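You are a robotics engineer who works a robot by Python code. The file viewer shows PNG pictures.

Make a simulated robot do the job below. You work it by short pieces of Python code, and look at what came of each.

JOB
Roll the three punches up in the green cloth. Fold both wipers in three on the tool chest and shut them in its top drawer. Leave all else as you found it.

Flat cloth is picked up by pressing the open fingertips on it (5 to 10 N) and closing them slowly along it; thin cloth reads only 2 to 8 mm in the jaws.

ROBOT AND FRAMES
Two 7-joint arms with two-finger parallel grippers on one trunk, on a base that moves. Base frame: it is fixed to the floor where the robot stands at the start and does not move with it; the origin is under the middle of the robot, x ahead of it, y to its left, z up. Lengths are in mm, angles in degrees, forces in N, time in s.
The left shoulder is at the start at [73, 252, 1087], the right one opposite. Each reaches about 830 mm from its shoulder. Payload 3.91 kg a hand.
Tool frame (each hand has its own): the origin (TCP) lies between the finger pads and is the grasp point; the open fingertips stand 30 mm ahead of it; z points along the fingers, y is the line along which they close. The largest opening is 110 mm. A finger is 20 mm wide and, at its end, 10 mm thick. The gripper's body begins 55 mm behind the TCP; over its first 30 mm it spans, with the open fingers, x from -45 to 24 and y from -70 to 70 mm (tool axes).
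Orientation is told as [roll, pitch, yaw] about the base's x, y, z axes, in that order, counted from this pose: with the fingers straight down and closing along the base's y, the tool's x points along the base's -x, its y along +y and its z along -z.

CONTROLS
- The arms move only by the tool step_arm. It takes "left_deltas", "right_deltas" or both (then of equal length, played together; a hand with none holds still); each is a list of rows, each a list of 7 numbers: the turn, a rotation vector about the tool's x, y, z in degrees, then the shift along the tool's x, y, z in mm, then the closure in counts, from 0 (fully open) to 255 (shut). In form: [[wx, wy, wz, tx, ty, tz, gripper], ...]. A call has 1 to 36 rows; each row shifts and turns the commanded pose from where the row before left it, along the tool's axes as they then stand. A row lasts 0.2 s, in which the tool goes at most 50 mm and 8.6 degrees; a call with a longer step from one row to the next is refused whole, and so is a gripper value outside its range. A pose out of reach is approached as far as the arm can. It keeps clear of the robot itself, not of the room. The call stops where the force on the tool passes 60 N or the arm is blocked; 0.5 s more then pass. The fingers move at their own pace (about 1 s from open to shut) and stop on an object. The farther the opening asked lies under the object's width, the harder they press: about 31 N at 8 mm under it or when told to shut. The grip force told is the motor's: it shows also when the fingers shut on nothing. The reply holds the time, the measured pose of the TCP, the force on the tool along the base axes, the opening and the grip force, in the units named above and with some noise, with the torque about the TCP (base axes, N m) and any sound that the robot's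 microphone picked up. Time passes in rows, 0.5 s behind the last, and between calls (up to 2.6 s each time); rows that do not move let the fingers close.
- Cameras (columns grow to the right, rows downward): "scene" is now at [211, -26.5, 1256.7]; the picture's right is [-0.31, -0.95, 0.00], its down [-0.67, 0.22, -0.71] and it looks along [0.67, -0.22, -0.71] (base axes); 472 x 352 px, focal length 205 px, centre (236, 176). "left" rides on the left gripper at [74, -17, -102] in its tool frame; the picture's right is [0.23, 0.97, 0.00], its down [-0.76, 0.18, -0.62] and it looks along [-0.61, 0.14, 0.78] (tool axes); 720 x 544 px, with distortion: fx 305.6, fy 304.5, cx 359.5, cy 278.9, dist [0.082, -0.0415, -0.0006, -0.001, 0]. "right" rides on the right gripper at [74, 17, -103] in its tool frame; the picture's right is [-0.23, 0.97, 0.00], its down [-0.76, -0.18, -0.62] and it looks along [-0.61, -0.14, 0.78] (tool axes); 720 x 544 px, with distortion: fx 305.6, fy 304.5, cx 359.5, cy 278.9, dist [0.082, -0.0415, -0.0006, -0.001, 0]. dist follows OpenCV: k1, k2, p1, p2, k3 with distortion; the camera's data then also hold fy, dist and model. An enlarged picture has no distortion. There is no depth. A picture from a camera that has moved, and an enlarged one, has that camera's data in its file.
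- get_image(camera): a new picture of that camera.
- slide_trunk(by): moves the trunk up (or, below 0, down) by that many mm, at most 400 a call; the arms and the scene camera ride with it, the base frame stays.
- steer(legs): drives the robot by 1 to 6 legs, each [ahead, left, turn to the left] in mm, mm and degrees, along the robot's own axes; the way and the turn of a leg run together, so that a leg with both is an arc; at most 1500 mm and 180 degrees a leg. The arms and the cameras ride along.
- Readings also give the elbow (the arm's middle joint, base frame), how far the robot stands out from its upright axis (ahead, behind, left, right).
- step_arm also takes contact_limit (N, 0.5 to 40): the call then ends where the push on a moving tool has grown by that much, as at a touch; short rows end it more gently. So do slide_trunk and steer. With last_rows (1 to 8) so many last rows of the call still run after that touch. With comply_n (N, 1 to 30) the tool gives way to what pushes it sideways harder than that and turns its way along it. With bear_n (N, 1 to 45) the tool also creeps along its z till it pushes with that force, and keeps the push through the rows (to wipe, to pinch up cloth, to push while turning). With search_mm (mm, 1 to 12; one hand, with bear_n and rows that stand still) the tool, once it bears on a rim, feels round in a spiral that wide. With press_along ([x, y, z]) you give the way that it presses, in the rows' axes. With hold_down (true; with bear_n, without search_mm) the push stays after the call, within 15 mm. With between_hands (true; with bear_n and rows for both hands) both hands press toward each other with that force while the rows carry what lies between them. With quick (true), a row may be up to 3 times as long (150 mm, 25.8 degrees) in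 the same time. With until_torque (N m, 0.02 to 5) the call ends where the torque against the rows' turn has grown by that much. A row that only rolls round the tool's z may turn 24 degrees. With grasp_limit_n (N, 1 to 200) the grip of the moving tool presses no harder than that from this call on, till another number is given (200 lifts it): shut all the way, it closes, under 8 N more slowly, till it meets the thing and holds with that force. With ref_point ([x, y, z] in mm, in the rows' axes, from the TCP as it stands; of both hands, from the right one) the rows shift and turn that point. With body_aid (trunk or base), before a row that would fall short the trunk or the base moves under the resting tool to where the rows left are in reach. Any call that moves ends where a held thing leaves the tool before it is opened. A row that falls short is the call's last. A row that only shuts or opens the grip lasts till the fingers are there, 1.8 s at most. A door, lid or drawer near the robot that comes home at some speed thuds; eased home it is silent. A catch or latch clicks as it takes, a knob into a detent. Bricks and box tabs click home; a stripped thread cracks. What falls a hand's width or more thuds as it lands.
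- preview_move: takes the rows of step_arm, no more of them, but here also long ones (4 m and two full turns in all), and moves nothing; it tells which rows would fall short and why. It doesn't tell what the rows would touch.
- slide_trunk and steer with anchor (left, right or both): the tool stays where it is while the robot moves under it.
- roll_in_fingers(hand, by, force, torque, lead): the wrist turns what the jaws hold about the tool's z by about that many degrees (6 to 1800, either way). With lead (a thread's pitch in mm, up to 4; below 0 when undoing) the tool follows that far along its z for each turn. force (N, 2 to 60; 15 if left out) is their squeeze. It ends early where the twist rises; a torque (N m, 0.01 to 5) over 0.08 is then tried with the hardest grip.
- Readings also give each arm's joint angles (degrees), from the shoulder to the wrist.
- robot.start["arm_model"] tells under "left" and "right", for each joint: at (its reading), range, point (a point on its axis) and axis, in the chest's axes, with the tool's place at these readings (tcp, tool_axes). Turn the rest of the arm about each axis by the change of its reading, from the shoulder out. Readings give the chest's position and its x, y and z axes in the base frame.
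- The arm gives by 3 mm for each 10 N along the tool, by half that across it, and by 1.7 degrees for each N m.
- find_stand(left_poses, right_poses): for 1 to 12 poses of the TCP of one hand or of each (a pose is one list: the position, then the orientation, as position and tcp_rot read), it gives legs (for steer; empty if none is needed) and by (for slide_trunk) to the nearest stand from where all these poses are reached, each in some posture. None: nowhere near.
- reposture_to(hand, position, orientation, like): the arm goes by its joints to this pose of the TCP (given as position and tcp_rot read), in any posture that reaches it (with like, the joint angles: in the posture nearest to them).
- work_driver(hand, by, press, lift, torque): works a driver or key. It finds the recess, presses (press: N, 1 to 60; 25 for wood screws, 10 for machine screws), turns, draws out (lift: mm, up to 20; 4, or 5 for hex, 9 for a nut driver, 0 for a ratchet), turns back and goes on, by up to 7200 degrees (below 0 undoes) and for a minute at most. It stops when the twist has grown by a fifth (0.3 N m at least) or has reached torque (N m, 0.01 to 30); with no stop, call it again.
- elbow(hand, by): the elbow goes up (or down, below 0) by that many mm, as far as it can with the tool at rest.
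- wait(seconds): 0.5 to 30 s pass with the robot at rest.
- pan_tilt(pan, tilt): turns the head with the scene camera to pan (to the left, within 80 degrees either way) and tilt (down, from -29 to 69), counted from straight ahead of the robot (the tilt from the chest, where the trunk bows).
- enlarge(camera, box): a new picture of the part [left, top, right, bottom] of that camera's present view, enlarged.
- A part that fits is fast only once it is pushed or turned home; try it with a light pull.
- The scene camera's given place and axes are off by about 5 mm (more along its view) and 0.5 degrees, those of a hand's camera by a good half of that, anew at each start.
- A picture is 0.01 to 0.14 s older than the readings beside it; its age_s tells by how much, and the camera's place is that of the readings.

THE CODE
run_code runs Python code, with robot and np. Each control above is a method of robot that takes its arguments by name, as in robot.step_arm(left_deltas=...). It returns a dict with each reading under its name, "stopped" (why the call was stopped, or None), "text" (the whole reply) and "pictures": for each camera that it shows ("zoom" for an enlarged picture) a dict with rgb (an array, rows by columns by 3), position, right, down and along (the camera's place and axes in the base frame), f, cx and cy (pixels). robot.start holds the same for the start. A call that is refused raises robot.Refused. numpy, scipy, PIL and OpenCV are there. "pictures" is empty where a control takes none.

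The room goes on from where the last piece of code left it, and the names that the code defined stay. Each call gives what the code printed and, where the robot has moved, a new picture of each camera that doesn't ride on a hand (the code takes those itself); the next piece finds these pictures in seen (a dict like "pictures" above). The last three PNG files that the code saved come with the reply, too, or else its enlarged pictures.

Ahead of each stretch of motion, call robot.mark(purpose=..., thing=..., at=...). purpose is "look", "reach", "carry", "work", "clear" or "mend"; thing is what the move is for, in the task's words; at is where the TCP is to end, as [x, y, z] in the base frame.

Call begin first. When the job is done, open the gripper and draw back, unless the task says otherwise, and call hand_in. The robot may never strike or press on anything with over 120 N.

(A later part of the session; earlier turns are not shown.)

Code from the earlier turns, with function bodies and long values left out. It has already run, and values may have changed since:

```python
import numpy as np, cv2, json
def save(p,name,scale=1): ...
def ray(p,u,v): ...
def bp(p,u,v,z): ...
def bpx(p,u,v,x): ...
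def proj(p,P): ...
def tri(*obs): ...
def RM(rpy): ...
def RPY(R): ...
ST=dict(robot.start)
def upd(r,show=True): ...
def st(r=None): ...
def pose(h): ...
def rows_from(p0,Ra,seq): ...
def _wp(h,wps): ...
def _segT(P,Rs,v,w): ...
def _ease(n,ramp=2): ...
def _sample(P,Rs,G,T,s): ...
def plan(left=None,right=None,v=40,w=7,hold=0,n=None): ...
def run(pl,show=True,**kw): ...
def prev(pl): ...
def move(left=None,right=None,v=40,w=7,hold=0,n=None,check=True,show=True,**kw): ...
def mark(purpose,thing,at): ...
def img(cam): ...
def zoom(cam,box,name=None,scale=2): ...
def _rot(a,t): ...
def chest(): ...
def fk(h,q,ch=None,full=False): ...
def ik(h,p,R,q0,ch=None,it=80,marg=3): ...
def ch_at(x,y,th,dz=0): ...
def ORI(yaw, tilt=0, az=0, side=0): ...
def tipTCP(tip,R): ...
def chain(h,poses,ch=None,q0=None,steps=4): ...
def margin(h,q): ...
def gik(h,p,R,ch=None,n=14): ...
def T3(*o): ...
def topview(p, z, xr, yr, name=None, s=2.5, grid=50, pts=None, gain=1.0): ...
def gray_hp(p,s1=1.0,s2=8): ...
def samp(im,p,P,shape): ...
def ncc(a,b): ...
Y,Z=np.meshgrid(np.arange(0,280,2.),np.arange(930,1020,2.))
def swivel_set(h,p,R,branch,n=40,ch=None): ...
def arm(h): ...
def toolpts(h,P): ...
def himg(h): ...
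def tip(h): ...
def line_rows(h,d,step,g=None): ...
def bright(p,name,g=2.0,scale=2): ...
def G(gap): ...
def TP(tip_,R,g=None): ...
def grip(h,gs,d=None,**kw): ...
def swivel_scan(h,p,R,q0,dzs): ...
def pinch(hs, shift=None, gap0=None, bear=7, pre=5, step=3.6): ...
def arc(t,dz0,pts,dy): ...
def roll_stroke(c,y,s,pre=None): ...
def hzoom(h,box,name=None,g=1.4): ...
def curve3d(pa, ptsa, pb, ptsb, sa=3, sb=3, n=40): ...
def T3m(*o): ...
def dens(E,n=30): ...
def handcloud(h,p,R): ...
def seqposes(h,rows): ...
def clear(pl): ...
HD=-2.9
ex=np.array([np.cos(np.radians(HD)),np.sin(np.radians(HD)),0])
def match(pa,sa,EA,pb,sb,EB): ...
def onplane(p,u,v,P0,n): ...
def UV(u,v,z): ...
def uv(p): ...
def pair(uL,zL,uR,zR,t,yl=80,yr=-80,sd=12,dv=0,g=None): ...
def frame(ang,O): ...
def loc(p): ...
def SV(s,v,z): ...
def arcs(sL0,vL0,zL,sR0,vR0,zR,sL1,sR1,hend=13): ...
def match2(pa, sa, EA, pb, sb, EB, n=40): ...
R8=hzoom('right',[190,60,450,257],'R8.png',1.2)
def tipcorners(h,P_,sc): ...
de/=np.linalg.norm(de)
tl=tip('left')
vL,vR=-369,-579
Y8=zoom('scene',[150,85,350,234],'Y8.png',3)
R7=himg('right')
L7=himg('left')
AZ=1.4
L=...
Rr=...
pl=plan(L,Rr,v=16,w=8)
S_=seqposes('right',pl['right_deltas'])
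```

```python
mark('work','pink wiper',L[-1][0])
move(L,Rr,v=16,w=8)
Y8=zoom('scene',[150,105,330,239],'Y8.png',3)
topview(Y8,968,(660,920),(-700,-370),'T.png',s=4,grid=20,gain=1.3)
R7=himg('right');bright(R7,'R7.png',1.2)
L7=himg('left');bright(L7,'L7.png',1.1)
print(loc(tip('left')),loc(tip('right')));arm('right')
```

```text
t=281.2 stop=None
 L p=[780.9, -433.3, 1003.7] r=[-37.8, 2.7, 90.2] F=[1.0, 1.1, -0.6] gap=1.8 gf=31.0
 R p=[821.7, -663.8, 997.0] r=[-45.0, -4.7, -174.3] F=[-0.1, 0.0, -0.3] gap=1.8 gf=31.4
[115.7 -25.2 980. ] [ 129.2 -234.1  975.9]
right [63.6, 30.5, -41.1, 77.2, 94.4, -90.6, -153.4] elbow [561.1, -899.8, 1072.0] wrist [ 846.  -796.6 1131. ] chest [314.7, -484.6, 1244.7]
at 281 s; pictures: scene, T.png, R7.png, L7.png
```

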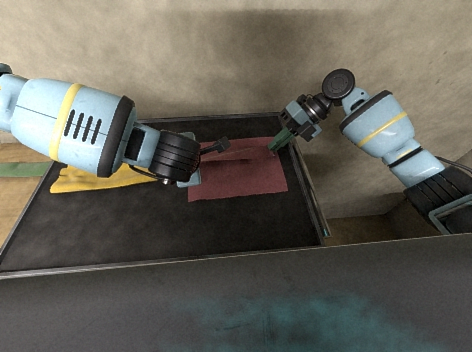

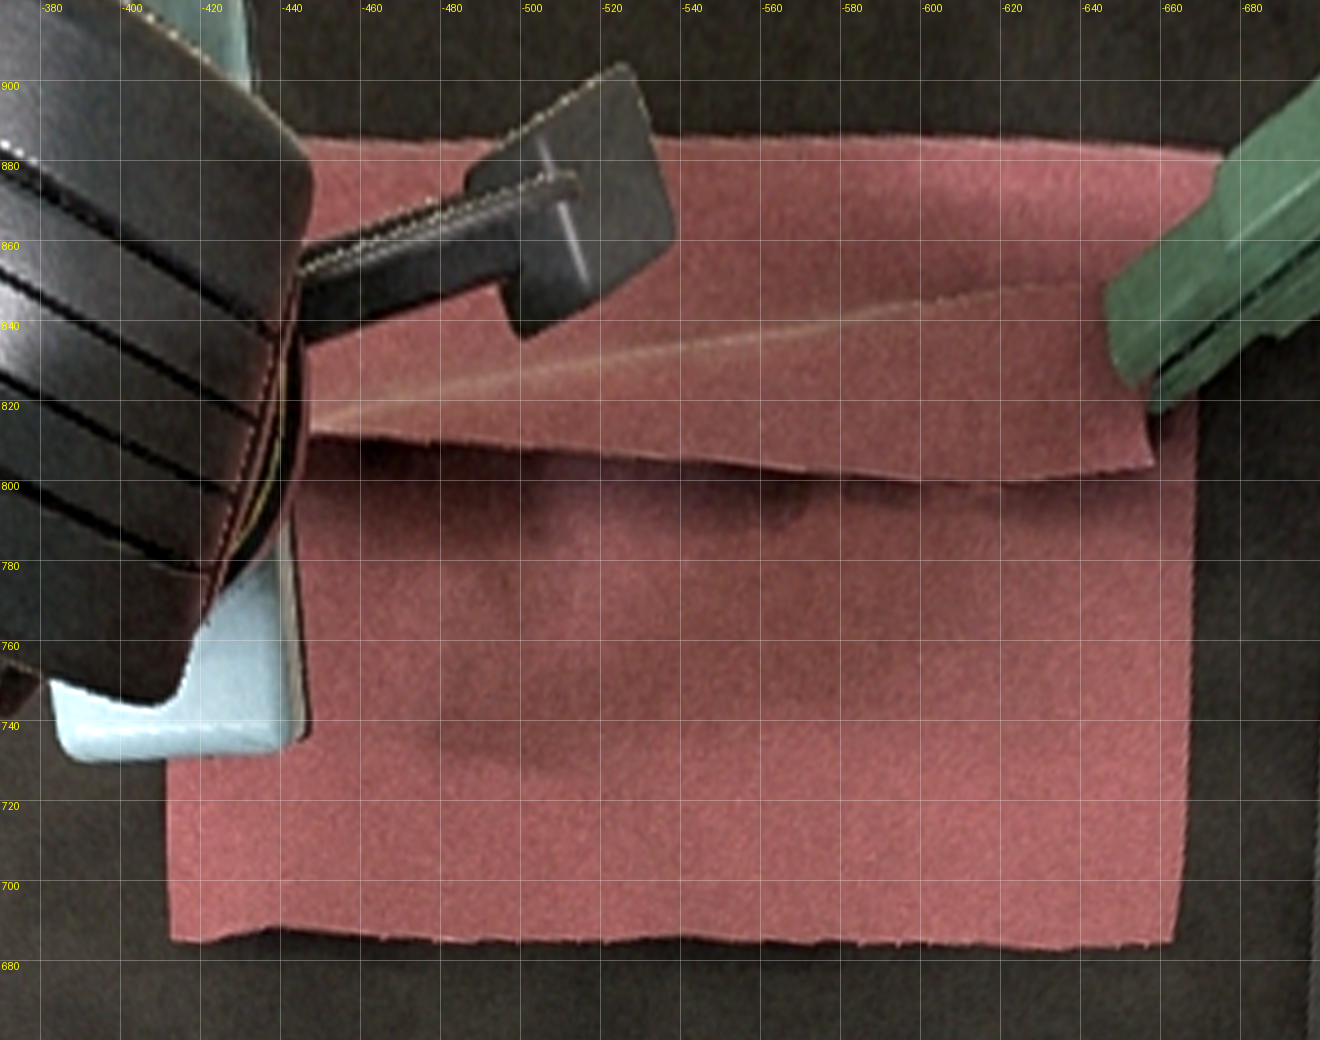

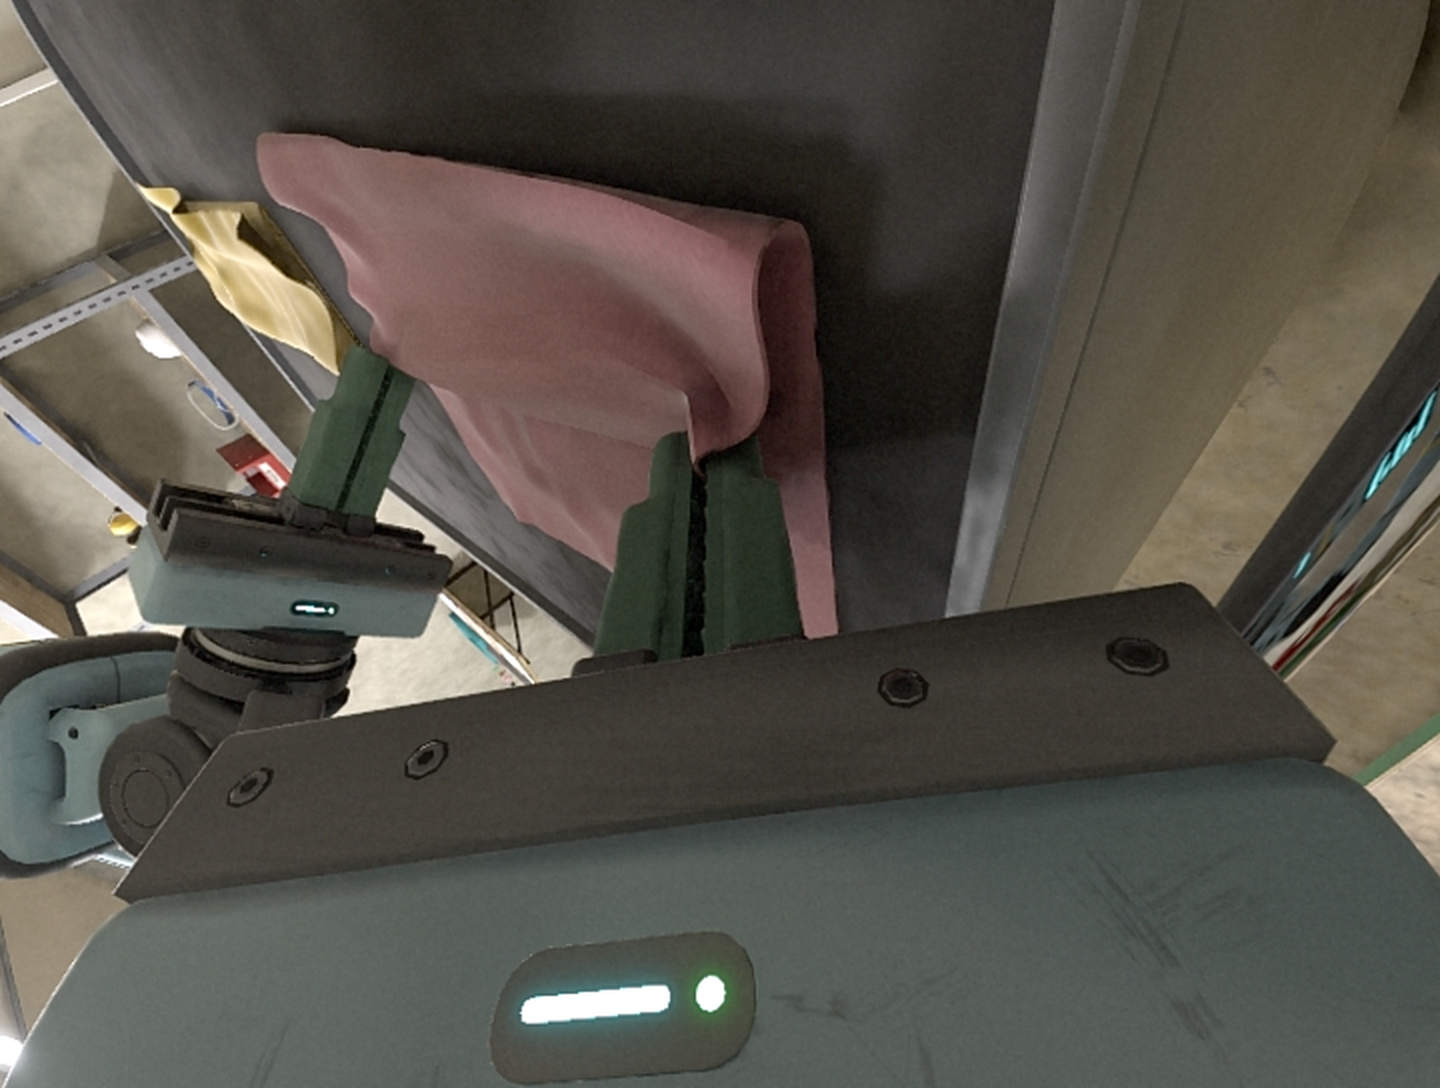

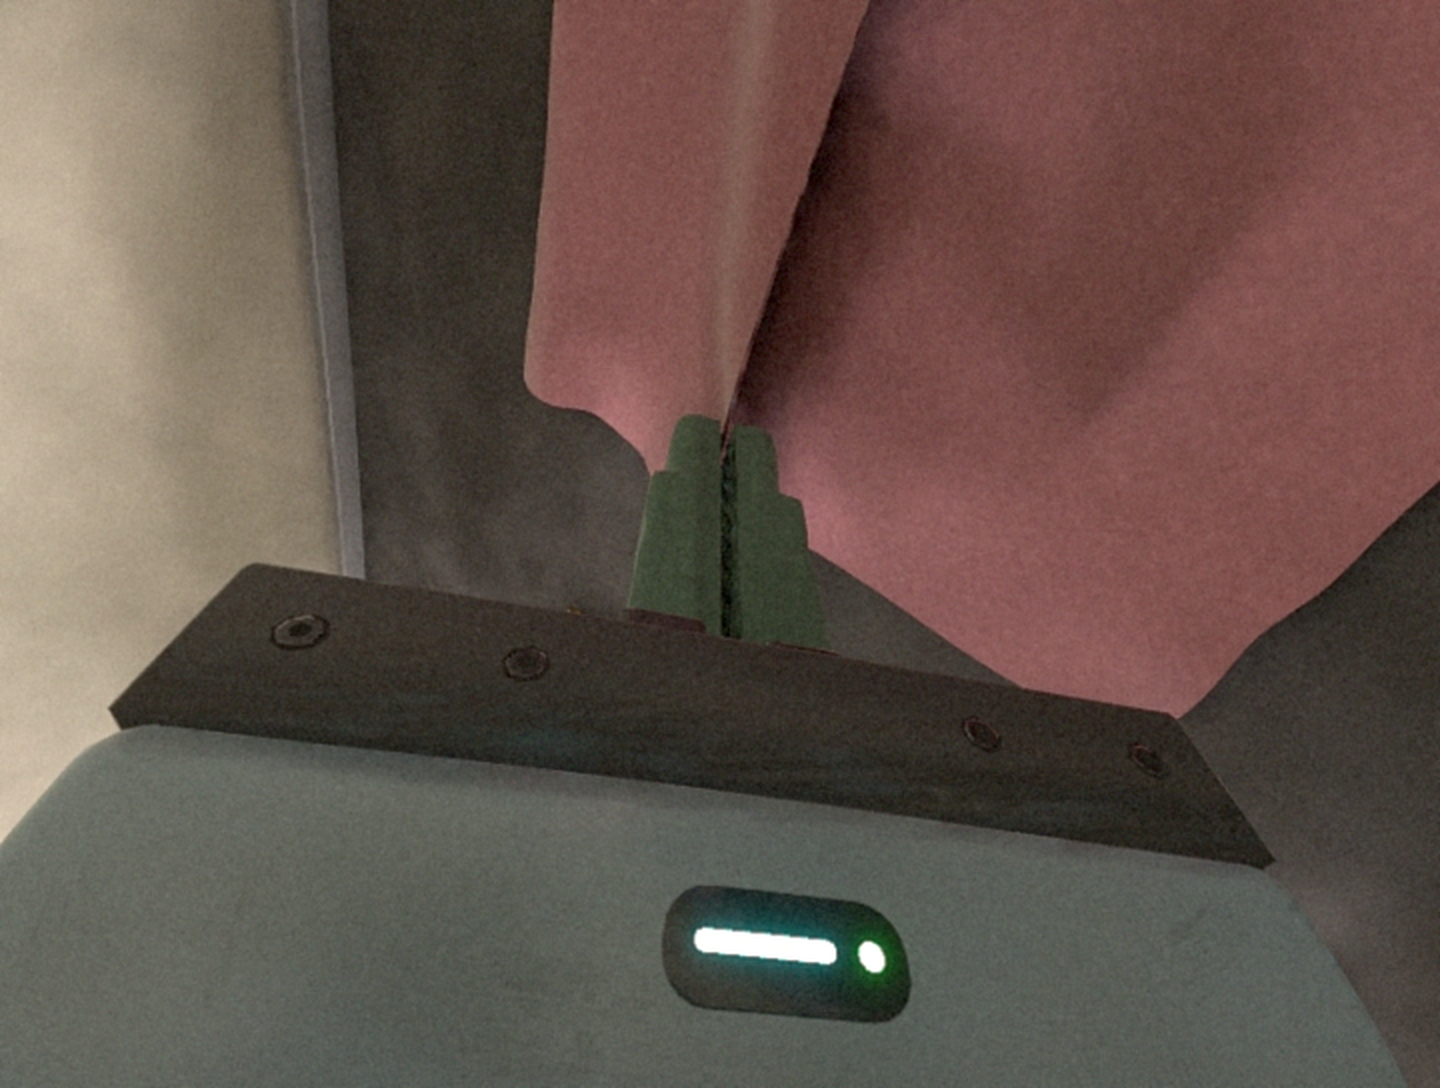

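```python
import inspect
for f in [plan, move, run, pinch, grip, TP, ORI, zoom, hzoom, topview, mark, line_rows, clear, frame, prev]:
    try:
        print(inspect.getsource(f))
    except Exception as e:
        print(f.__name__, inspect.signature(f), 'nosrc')
print(tip('left'), tip('right'), loc(tip('left')), loc(tip('right')))
S=img('scene')
save(S,'S.png') if False else None
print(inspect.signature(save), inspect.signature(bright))
```

```text
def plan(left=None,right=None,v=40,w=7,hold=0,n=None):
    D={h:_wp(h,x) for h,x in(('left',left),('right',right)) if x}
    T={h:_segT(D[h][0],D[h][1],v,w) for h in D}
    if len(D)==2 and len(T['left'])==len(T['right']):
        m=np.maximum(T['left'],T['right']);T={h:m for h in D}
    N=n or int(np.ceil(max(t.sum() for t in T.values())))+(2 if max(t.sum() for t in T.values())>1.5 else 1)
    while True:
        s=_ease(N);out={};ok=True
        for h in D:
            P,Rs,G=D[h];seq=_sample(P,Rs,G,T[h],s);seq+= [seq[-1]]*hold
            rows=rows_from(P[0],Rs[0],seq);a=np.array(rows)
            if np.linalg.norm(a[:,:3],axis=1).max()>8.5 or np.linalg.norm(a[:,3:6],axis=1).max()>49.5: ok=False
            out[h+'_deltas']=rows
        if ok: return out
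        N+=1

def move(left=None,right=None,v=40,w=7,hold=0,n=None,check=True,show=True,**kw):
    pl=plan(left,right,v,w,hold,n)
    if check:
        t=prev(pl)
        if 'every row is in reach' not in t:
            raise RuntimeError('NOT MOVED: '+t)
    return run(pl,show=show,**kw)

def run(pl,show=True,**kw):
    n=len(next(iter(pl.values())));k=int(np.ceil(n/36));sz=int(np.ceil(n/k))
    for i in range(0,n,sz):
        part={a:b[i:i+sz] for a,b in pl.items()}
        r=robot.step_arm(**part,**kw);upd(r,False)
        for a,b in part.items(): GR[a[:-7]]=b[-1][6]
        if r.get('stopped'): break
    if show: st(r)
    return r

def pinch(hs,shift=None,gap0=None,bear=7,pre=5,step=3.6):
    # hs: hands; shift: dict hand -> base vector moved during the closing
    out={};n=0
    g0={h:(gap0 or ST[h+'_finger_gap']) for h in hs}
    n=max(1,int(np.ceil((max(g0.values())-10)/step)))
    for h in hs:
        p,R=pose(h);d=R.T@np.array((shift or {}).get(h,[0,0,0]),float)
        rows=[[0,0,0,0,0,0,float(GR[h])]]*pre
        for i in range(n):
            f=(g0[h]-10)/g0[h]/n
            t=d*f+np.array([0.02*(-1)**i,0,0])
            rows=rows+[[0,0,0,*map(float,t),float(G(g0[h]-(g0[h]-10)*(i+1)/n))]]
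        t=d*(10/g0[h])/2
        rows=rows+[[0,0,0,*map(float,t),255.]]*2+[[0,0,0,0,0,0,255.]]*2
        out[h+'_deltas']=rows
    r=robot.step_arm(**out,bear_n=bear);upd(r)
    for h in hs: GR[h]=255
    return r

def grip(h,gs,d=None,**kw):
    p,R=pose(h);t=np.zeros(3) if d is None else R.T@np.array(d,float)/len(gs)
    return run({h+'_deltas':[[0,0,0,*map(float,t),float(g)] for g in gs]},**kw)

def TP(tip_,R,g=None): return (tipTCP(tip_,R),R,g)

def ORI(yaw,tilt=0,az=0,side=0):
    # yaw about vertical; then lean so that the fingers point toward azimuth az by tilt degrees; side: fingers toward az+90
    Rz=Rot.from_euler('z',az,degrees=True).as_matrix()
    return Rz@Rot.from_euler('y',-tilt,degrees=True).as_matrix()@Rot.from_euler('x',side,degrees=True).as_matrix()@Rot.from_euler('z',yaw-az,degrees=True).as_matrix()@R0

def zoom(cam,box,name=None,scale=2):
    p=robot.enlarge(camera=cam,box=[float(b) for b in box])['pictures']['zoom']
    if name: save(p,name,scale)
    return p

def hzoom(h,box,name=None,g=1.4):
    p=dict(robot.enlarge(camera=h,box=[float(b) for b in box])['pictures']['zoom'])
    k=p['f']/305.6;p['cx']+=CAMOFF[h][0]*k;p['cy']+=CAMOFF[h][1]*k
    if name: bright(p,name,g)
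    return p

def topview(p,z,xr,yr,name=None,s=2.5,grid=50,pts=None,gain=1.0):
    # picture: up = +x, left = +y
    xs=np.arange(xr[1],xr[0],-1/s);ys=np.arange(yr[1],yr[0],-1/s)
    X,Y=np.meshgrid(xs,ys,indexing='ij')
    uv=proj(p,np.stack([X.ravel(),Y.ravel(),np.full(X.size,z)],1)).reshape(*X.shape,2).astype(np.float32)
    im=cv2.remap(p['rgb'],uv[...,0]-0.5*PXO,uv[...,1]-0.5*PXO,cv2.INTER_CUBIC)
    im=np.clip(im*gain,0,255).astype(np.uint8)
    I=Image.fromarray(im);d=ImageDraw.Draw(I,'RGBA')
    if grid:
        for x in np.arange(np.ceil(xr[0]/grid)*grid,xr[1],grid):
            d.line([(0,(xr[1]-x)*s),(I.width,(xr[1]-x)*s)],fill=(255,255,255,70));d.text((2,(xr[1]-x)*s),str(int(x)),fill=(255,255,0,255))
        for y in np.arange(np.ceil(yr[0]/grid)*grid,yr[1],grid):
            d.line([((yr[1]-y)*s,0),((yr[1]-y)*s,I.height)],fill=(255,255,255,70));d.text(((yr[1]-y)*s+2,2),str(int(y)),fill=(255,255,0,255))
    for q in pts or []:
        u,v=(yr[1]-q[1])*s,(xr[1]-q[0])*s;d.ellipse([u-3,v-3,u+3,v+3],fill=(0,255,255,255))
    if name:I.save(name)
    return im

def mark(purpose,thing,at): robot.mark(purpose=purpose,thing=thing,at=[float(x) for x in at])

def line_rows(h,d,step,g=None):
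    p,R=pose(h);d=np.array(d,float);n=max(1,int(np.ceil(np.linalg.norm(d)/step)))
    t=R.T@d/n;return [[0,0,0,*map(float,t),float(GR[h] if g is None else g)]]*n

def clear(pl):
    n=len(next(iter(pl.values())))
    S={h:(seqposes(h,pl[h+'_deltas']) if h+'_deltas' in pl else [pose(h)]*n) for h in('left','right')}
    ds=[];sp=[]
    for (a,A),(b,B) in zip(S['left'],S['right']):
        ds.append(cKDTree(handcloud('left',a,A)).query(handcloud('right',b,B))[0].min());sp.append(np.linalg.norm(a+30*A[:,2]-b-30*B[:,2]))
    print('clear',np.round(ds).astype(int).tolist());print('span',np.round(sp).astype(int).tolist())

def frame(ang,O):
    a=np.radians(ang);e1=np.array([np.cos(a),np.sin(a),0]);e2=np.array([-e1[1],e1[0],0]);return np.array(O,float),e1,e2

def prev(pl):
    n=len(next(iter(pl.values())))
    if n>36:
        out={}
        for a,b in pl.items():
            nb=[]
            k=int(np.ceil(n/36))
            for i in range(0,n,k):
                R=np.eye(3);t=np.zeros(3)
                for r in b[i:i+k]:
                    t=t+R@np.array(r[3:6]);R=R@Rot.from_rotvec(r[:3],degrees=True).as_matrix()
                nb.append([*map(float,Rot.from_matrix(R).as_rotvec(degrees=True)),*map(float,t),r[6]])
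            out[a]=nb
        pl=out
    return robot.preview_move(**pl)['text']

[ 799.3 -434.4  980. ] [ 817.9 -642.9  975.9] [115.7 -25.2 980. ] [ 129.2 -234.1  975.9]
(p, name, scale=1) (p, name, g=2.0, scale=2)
at 281 s; pictures: none, as the robot has not moved
```

```python
S=img('scene'); save(S,'S.png',2)
c=proj(S,np.array([[790,-540,965.]]))[0]; print(c)
Z=zoom('scene',[c[0]-70,c[1]-52,c[0]+70,c[1]+52],'Z.png',2)
L=himg('left'); save(L,'L.png',1)
print(Z['rgb'].shape)
```

```text
234.48898758420754
Traceback (most recent call last):
  File "code146", line 3, in <module>
    Z=zoom('scene',[c[0]-70,c[1]-52,c[0]+70,c[1]+52],'Z.png',2)
                    ~^^^
IndexError: invalid index to scalar variable.
at 281 s; pictures: S.png
```

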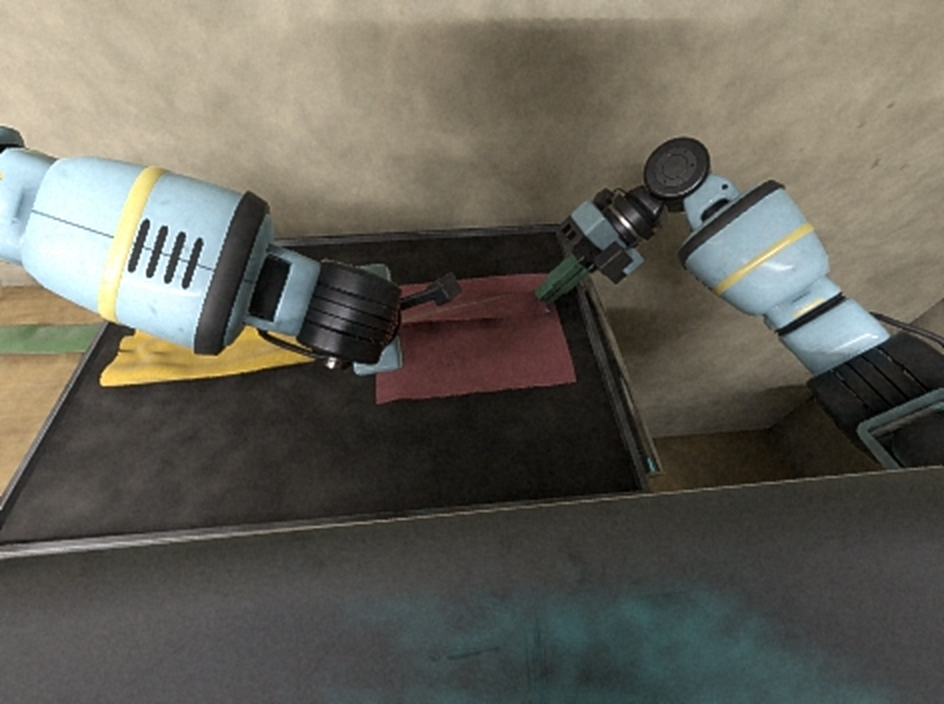

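```python
c=proj(S,np.array([790,-540,965.])); print(c)
Z=zoom('scene',[c[0]-64,c[1]-48,c[0]+64,c[1]+48],'Z.png',2)
L=himg('left'); save(L,'L.png',1)
Rr=himg('right'); save(Rr,'R.png',1)
print(Z['rgb'].shape)
```

```text
[234.5 164.2]
(352, 472, 3)
at 281 s; pictures: Z.png, L.png, R.png
```

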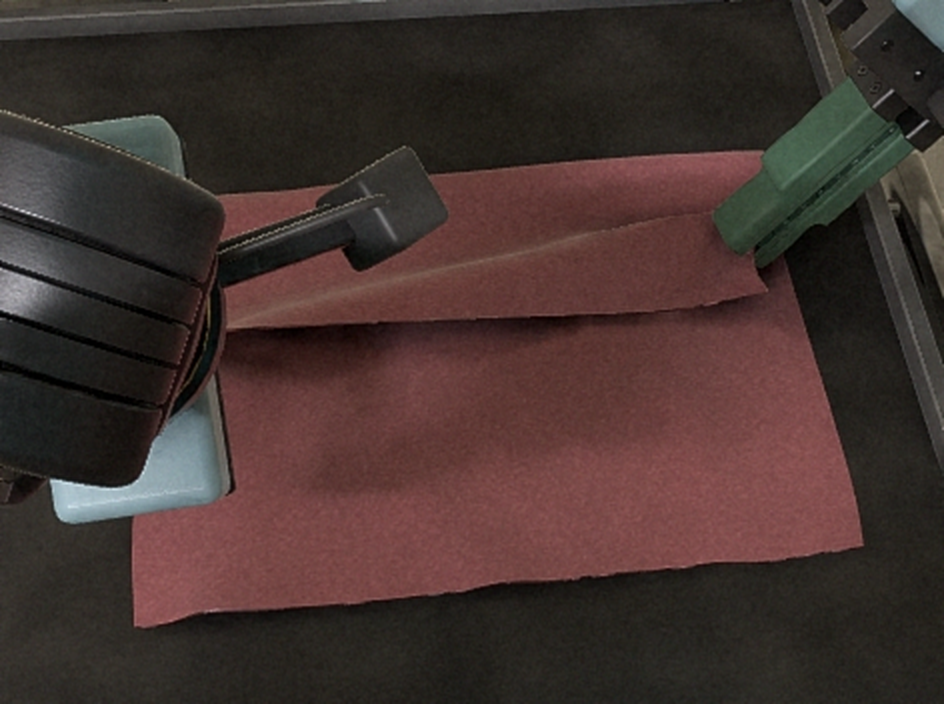

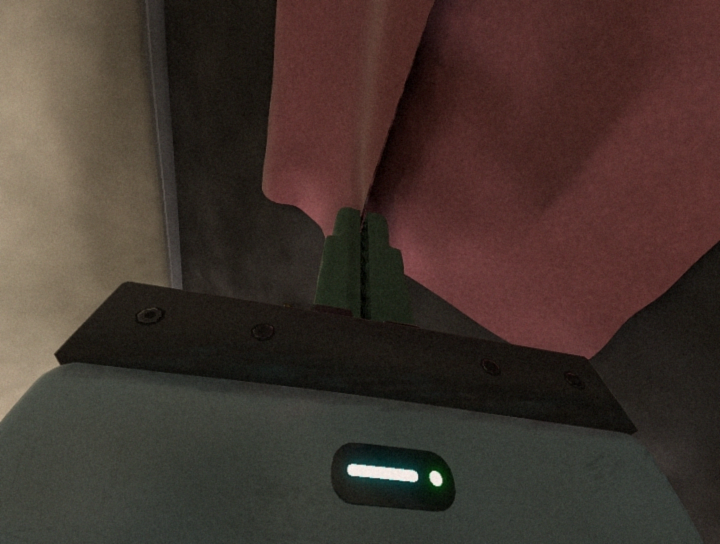

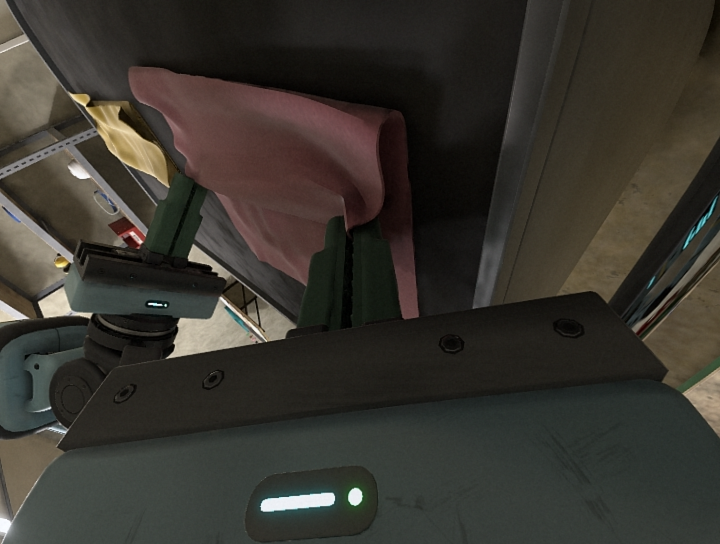

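```python
pL,RL=pose('left'); pR,RR=pose('right')
tL=tip('left'); tR=tip('right')
print(RL[:,2],RR[:,2],RR[:,1])
hd=RR[:,2].copy(); hd[2]=0; hd/=np.linalg.norm(hd)
Lw=[TP(tL+[0,0,1.0]-0.5*RL[:,2],RL,G(14)), TP(tL+[0,0,1.5]-14*RL[:,2],RL,G(14)), TP(tL+[0,0,8]-34*RL[:,2],RL,G(16))]
Rw=[TP(tR+[0,0,1.0]-0.5*hd,RR,G(14)), TP(tR+[0,0,5]-18*hd,RR,G(14)), TP(tR+[0,0,22]-42*hd,RR,G(16))]
pl=plan(Lw,Rw,v=10,w=7); print(prev(pl)); print(len(pl['left_deltas'])); print(np.round(pl['left_deltas'],1)); print(np.round(pl['right_deltas'],1))
```

```text
[ 0.6 -0.  -0.8] [-0.1  0.7 -0.7] [ 0.  -0.7 -0.7]
every row is in reach
8
[[ -0.    0.   -0.    0.   -0.6  -1.2 226. ]
 [  0.    0.    0.    0.   -0.6  -3.5 224. ]
 [  0.    0.    0.   -0.    0.3  -7.  224. ]
 [  0.    0.    0.    0.   -0.4  -6.9 223. ]
 [  0.    0.    0.    0.1  -0.9  -7.  222. ]
 [  0.    0.    0.    0.1  -1.2  -7.2 220. ]
 [  0.    0.    0.    0.1  -1.   -5.  219. ]
 [  0.    0.    0.    0.   -0.6  -2.5 219. ]]
[[  0.   -0.    0.   -0.   -0.3  -1.  226. ]
 [  0.    0.    0.    0.2   1.5  -3.4 224. ]
 [  0.    0.    0.    0.7   5.6  -8.  224. ]
 [  0.    0.    0.    0.5   3.9  -7.6 223. ]
 [  0.    0.    0.    0.3   2.2  -7.9 222. ]
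 [  0.    0.    0.    0.1   1.1  -8.5 220. ]
 [  0.    0.    0.    0.    0.1  -5.9 219. ]
 [  0.    0.    0.   -0.   -0.1  -3.  219. ]]
at 281 s; pictures: scene
```

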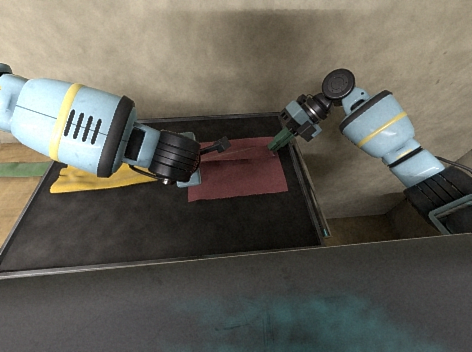

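```python
mark('clear','pink wiper',tipTCP(tL+[0,0,8]-34*RL[:,2],RL))
pre=[[0,0,0,0,0,-0.2,224.]]*3
for k in pl: pl[k]=pre+[r[:6]+[min(r[6],224.)] for r in pl[k]]
r=run(pl)
Z=zoom('scene',[c[0]-64,c[1]-48,c[0]+64,c[1]+48],'Z.png',2)
L=himg('left'); save(L,'L.png',1)
Rr=himg('right'); save(Rr,'R.png',1)
```

```text
t=283.9 stop=None
 L p=[759.4, -431.5, 1038.7] r=[-37.9, 2.7, 90.2] F=[1.0, 1.4, -1.0] gap=13.8 gf=0.0
 R p=[829.8, -705.8, 1020.3] r=[-45.0, -4.7, -174.3] F=[0.2, -0.2, -0.3] gap=13.8 gf=0.1
at 284 s; pictures: scene, Z.png, L.png, R.png
```

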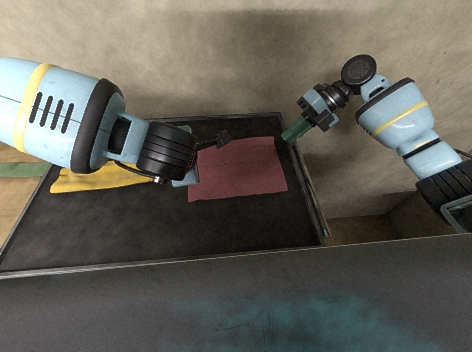

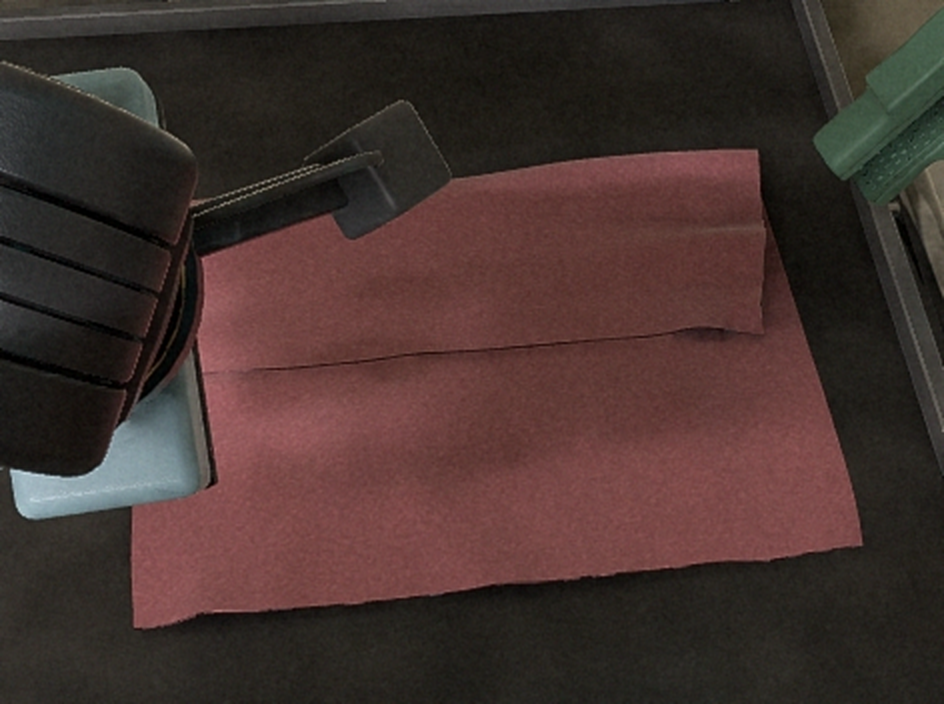

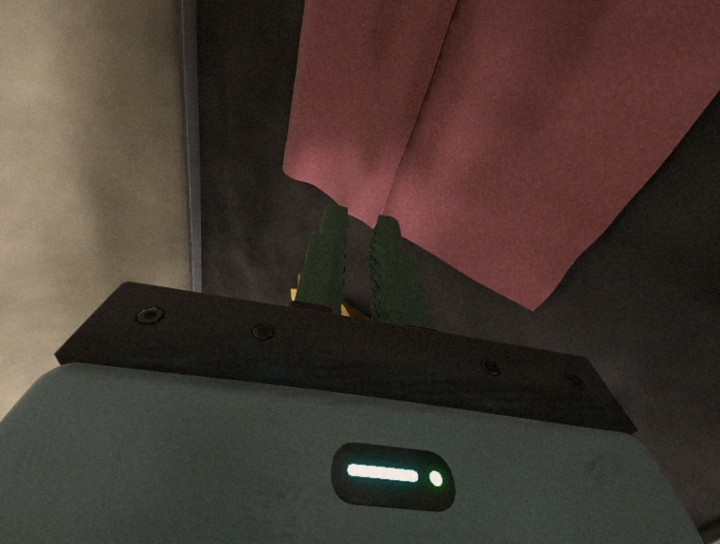

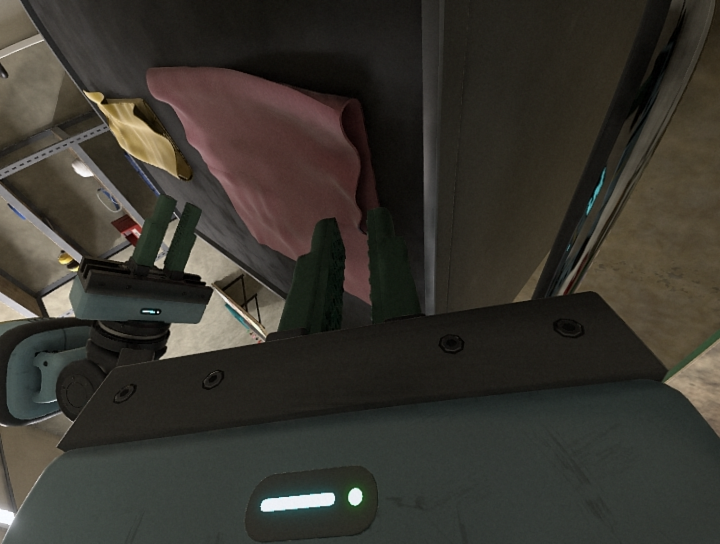

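```python
for n,(u,v),z in [('NL',(135,628),965),('NR',(862,545),965),('edgeR',(764,333),968),('edgeM',(450,351),967),('edgeL',(205,373),967),('foldR',(757,150),978),('foldM',(450,179),972)]:
    p=bp(Z,u/2,v/2,z); print(n,p.round(1),loc(p).round(1))
for n,(u,v),z in [('NL',(535,310),965),('edgeL',(374,229),967),('foldL',(284,172),970)]:
    p=bp(L,u,v,z); print('L',n,p.round(1),loc(p).round(1))
print(arm('left'),arm('right'))
```

```text
NL [ 686.3 -412.7  965. ] [  3.3  -0.8 965. ]
NR [ 686.  -663.9  965. ] [  -3.1 -251.9  965. ]
edgeR [ 782.3 -652.2  968. ] [  93.4 -242.5  968. ]
edgeM [ 790.1 -531.7  967. ] [ 104.2 -122.3  967. ]
edgeL [ 791.6 -438.9  967. ] [107.9 -29.5 967. ]
foldR [ 871.2 -669.6  978. ] [ 181.8 -262.1  978. ]
foldM [ 877.2 -542.2  972. ] [ 190.9 -134.9  972. ]
L NL [ 691.3 -417.2  965. ] [  8.2  -5.4 965. ]
L edgeL [ 795.7 -411.6  967. ] [112.6  -2.4 967. ]
L foldL [ 880.4 -415.5  970. ] [197.3  -8.3 970. ]
left [121.9, 21.0, -119.9, 123.4, -126.3, 71.3, 27.0] elbow [655.9, -152.9, 1332.9] wrist [ 642.6 -425.1 1188.7] chest [314.7, -484.7, 1244.7]
right [66.2, 33.0, -39.0, 73.9, 96.7, -95.1, -156.2] elbow [561.9, -914.0, 1089.1] wrist [ 854.3 -837.8 1154.4] chest [314.7, -484.7, 1244.7]
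None None
at 284 s; pictures: none, as the robot has not moved
```

```python
import linecache
ks=[k for k in linecache.cache if k.startswith('code')]
print(len(ks), ks[-5:])
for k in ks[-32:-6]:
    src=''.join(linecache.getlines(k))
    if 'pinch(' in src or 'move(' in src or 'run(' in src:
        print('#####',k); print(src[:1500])
```

```text
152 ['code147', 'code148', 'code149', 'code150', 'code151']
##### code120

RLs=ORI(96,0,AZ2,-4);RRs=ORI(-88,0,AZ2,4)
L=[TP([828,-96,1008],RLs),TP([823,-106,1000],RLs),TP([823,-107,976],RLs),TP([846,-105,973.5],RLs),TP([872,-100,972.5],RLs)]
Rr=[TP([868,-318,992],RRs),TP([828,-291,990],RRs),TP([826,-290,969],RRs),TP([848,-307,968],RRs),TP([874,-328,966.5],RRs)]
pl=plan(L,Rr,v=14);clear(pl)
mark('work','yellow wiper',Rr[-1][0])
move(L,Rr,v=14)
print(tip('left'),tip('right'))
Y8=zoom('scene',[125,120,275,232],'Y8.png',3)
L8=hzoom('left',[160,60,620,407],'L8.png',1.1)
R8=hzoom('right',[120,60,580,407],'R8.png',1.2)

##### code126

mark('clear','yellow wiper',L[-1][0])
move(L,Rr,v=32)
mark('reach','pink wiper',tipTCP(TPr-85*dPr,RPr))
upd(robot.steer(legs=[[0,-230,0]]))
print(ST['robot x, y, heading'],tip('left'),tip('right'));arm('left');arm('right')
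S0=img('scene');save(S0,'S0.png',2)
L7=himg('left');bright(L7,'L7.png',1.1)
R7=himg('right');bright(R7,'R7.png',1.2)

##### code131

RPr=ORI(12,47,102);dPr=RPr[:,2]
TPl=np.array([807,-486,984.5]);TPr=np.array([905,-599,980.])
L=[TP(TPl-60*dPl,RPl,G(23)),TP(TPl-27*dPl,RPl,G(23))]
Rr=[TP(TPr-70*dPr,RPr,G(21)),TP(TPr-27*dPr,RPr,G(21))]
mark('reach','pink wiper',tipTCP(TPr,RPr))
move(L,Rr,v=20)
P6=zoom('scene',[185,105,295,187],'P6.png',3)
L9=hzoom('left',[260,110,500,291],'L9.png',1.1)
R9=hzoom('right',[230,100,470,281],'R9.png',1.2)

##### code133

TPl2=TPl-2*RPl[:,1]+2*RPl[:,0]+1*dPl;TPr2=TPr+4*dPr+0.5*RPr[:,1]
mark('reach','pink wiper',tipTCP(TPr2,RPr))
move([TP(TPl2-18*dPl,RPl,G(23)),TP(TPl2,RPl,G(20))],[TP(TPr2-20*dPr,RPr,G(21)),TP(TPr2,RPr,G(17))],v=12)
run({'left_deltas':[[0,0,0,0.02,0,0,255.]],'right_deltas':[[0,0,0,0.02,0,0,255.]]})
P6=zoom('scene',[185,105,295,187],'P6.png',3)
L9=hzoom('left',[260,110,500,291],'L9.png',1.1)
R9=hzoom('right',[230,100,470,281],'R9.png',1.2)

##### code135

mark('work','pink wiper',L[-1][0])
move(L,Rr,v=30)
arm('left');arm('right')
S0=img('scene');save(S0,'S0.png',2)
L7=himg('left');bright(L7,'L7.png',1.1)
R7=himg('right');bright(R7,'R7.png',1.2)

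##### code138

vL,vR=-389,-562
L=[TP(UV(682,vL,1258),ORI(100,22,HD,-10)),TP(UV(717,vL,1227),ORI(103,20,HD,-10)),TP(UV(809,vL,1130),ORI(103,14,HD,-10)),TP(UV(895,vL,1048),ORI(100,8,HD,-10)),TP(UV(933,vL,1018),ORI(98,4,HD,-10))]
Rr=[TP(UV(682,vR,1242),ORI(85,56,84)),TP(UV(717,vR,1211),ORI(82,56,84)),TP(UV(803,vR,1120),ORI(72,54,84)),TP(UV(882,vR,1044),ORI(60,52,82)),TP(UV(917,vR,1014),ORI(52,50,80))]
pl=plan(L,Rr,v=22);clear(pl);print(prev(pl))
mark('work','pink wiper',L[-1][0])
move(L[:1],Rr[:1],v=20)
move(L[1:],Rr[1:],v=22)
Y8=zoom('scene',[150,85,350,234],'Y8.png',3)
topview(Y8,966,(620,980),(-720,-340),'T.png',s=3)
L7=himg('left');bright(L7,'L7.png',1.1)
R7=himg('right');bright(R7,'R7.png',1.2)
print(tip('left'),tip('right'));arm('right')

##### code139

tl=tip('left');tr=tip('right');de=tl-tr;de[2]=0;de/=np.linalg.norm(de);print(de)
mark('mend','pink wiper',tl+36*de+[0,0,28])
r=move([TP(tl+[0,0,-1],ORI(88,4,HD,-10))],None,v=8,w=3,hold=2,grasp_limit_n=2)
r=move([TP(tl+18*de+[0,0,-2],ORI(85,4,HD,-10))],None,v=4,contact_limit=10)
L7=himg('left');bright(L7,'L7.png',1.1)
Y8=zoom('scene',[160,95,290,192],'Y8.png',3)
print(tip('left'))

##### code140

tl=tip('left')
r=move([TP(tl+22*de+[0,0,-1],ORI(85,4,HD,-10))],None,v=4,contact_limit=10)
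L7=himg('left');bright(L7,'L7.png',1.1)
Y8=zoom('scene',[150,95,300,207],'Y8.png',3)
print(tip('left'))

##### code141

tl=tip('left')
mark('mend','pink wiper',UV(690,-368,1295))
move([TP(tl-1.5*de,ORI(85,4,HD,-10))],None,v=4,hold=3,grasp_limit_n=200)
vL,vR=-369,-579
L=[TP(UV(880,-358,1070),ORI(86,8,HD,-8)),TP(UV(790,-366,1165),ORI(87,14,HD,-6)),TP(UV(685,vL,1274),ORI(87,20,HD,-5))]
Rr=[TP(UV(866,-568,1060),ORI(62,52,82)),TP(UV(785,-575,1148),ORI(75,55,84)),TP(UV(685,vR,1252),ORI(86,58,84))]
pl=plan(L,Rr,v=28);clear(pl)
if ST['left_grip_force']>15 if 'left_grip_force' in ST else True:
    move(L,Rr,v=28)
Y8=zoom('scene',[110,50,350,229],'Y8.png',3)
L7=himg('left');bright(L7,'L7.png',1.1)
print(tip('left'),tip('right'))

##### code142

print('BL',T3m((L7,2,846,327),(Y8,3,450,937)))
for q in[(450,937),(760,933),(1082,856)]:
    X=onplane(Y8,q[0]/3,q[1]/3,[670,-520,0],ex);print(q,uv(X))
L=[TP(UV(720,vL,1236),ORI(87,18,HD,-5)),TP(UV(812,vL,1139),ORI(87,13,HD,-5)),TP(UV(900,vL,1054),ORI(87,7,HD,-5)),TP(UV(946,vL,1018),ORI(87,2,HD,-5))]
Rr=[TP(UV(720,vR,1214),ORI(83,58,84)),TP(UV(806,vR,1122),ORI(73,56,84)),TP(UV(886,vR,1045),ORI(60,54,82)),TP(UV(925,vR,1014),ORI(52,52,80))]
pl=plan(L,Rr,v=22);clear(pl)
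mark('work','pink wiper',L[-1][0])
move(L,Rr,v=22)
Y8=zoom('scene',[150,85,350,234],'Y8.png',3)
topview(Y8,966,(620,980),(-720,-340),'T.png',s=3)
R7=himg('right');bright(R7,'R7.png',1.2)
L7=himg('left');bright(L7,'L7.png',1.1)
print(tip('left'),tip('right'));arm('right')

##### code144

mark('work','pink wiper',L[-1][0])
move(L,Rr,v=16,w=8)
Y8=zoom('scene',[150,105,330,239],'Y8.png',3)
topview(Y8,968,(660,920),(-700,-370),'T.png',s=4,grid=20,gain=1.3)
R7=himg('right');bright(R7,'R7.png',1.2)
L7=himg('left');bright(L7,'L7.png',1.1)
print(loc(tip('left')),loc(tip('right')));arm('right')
at 284 s; pictures: none, as the robot has not moved
```

```python
AZ=1.4
RLp=ORI(AZ-1.0);RRp=ORI(180+AZ-1.0)
cLh=np.array([691.3,-417.2,965.]); cRh=np.array([686-4,-663.9+5,961.])
hL=cLh+[11,-25,32]; hR=cRh+[11,25,34]
L=[TP(tip('left')+[-35,0,5],ORI(55,20,AZ,-3),G(26)),TP(hL,RLp,G(34))]
Rr=[TP([770,-668,1015],ORI(183,24,100),G(26)),TP(hR,RRp,G(34))]
pl=plan(L,Rr,v=30,w=8);clear(pl);print(prev(pl),len(pl['left_deltas']))
for h in('left','right'):
    print([handcloud(h,*q)[:,2].min().round() for q in seqposes(h,pl[h+'_deltas'])])
```

```text
clear [178, 169, 156, 145, 134, 125, 119, 116, 113, 100, 87, 75, 63, 55, 52]
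span [256, 253, 249, 245, 242, 238, 234, 229, 223, 217, 211, 205, 198, 194, 192]
every row is in reach 15
[np.float64(1007.0), np.float64(1009.0), np.float64(1011.0), np.float64(1012.0), np.float64(1013.0), np.float64(1014.0), np.float64(1014.0), np.float64(1013.0), np.float64(1012.0), np.float64(1010.0), np.float64(1008.0), np.float64(1005.0), np.float64(1001.0), np.float64(999.0), np.float64(997.0)]
[np.float64(990.0), np.float64(994.0), np.float64(999.0), np.float64(1003.0), np.float64(1007.0), np.float64(1008.0), np.float64(1009.0), np.float64(1008.0), np.float64(1008.0), np.float64(1007.0), np.float64(1005.0), np.float64(1003.0), np.float64(1000.0), np.float64(997.0), np.float64(995.0)]
at 284 s; pictures: scene
```

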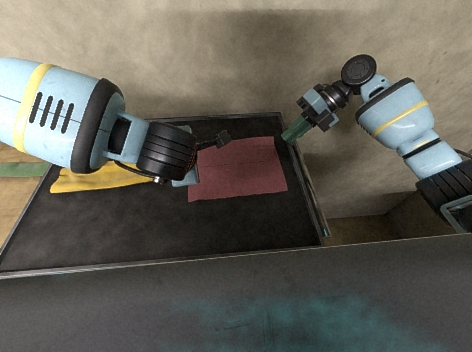

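```python
def arcB(tl,tr,sL,sR,zL,zR,apex=(62,60),tilt=45):
    # tl,tr: tips at the pinch; returns waypoints
    Lw=[];Rw=[]
    l0=loc(tl);r0=loc(tr)
    for f,hf,tf,yf,inn in [(0.03,0.22,0.12,0.02,1),(0.12,0.58,0.42,0.13,3),(0.29,0.88,0.72,0.31,4),(0.5,1.0,0.92,0.5,4),(0.72,0.88,1,0.70,3),(0.9,0.55,1,0.88,2),(1,0,1,1,0)]:
        for W,p0,s1,z1,ap,sg in((Lw,l0,sL,zL,apex[0],1),(Rw,r0,sR,zR,apex[1],-1)):
            zb=p0[2]+(z1-p0[2])*f
            out=tf*2-inn
            P=SV(p0[0]+(s1-p0[0])*f,p0[1]+sg*out,zb+ap*hf)
            yaw=(AZ+180*yf) if sg>0 else (AZ+180-180*yf)
            W.append(TP(P,ORI(yaw,tilt*tf,AZ-sg*90),255))
    return Lw,Rw
tl=hL+[0,-17,-32];tr=hR+[0,17,-34]
Lw,Rw=arcB(tl,tr,180,164,985,981)
pl2=plan(L+[TP(tl,RLp)]+Lw,Rr+[TP(tr,RRp)]+Rw,v=45,w=8.4);print(prev(pl2),len(pl2['left_deltas']));clear(pl2)
for h in('left','right'):
    cl=[handcloud(h,*q) for q in seqposes(h,pl2[h+'_deltas'])]
    print([int(c_[:,2].min()) for c_ in cl]); print('maxu',max(int(((c_-[0,0,0])@ex).max()) for c_ in cl))
print('wall u',np.array([1030,-50,0])@ex,np.array([1000,-700,0])@ex)
```

```text
every row is in reach 38
clear [178, 168, 154, 142, 130, 121, 118, 115, 107, 94, 80, 66, 48, 21, 36, 48, 62, 74, 86, 100, 117, 126, 129, 132, 135, 138, 137, 135, 134, 133, 132, 132, 132, 133, 135, 138, 139, 140]
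span [256, 253, 249, 244, 240, 236, 232, 227, 222, 217, 210, 202, 188, 157, 156, 155, 154, 154, 154, 154, 153, 153, 154, 154, 154, 154, 155, 155, 156, 156, 157, 157, 157, 158, 159, 160, 162, 162]
[1006, 1008, 1010, 1012, 1013, 1013, 1013, 1013, 1011, 1009, 1006, 1001, 994, 967, 981, 989, 995, 1000, 1005, 1009, 1013, 1017, 1020, 1024, 1027, 1030, 1028, 1027, 1025, 1022, 1020, 1016, 1012, 1006, 999, 988, 979, 974]
maxu 979
[989, 994, 999, 1004, 1007, 1008, 1008, 1007, 1006, 1005, 1002, 998, 992, 963, 977, 984, 989, 994, 999, 1004, 1008, 1011, 1015, 1018, 1021, 1024, 1022, 1021, 1019, 1017, 1014, 1011, 1006, 1001, 994, 983, 974, 970]
maxu 982
wall u 1031.2105849035474 1034.1344152378856
at 284 s; pictures: scene
```

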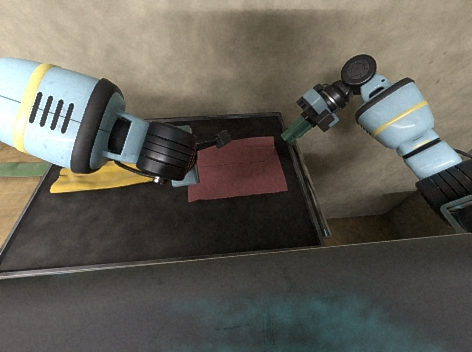

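```python
mark('reach','pink wiper',L[-1][0])
move(L,Rr,v=30,w=8)
print(tip('left'),tip('right'))
L8=hzoom('left',[200,60,560,332],'L8.png',1.2)
R8=hzoom('right',[160,60,520,332],'R8.png',1.2)
Z=zoom('scene',[150,110,320,237],'Z.png',2)
```

```text
t=287.5 stop=None
 L p=[702.3, -442.6, 1026.3] r=[0.3, -0.1, 0.5] F=[-0.1, 0.4, 0.2] gap=33.8 gf=0.1
 R p=[693.4, -634.0, 1024.1] r=[0.2, 0.2, -179.5] F=[0.2, 0.0, 0.2] gap=33.0 gf=0.1
[ 702.4 -442.4  996.3] [ 693.5 -634.1  994.1]
at 288 s; pictures: scene, L8.png, R8.png, Z.png
```

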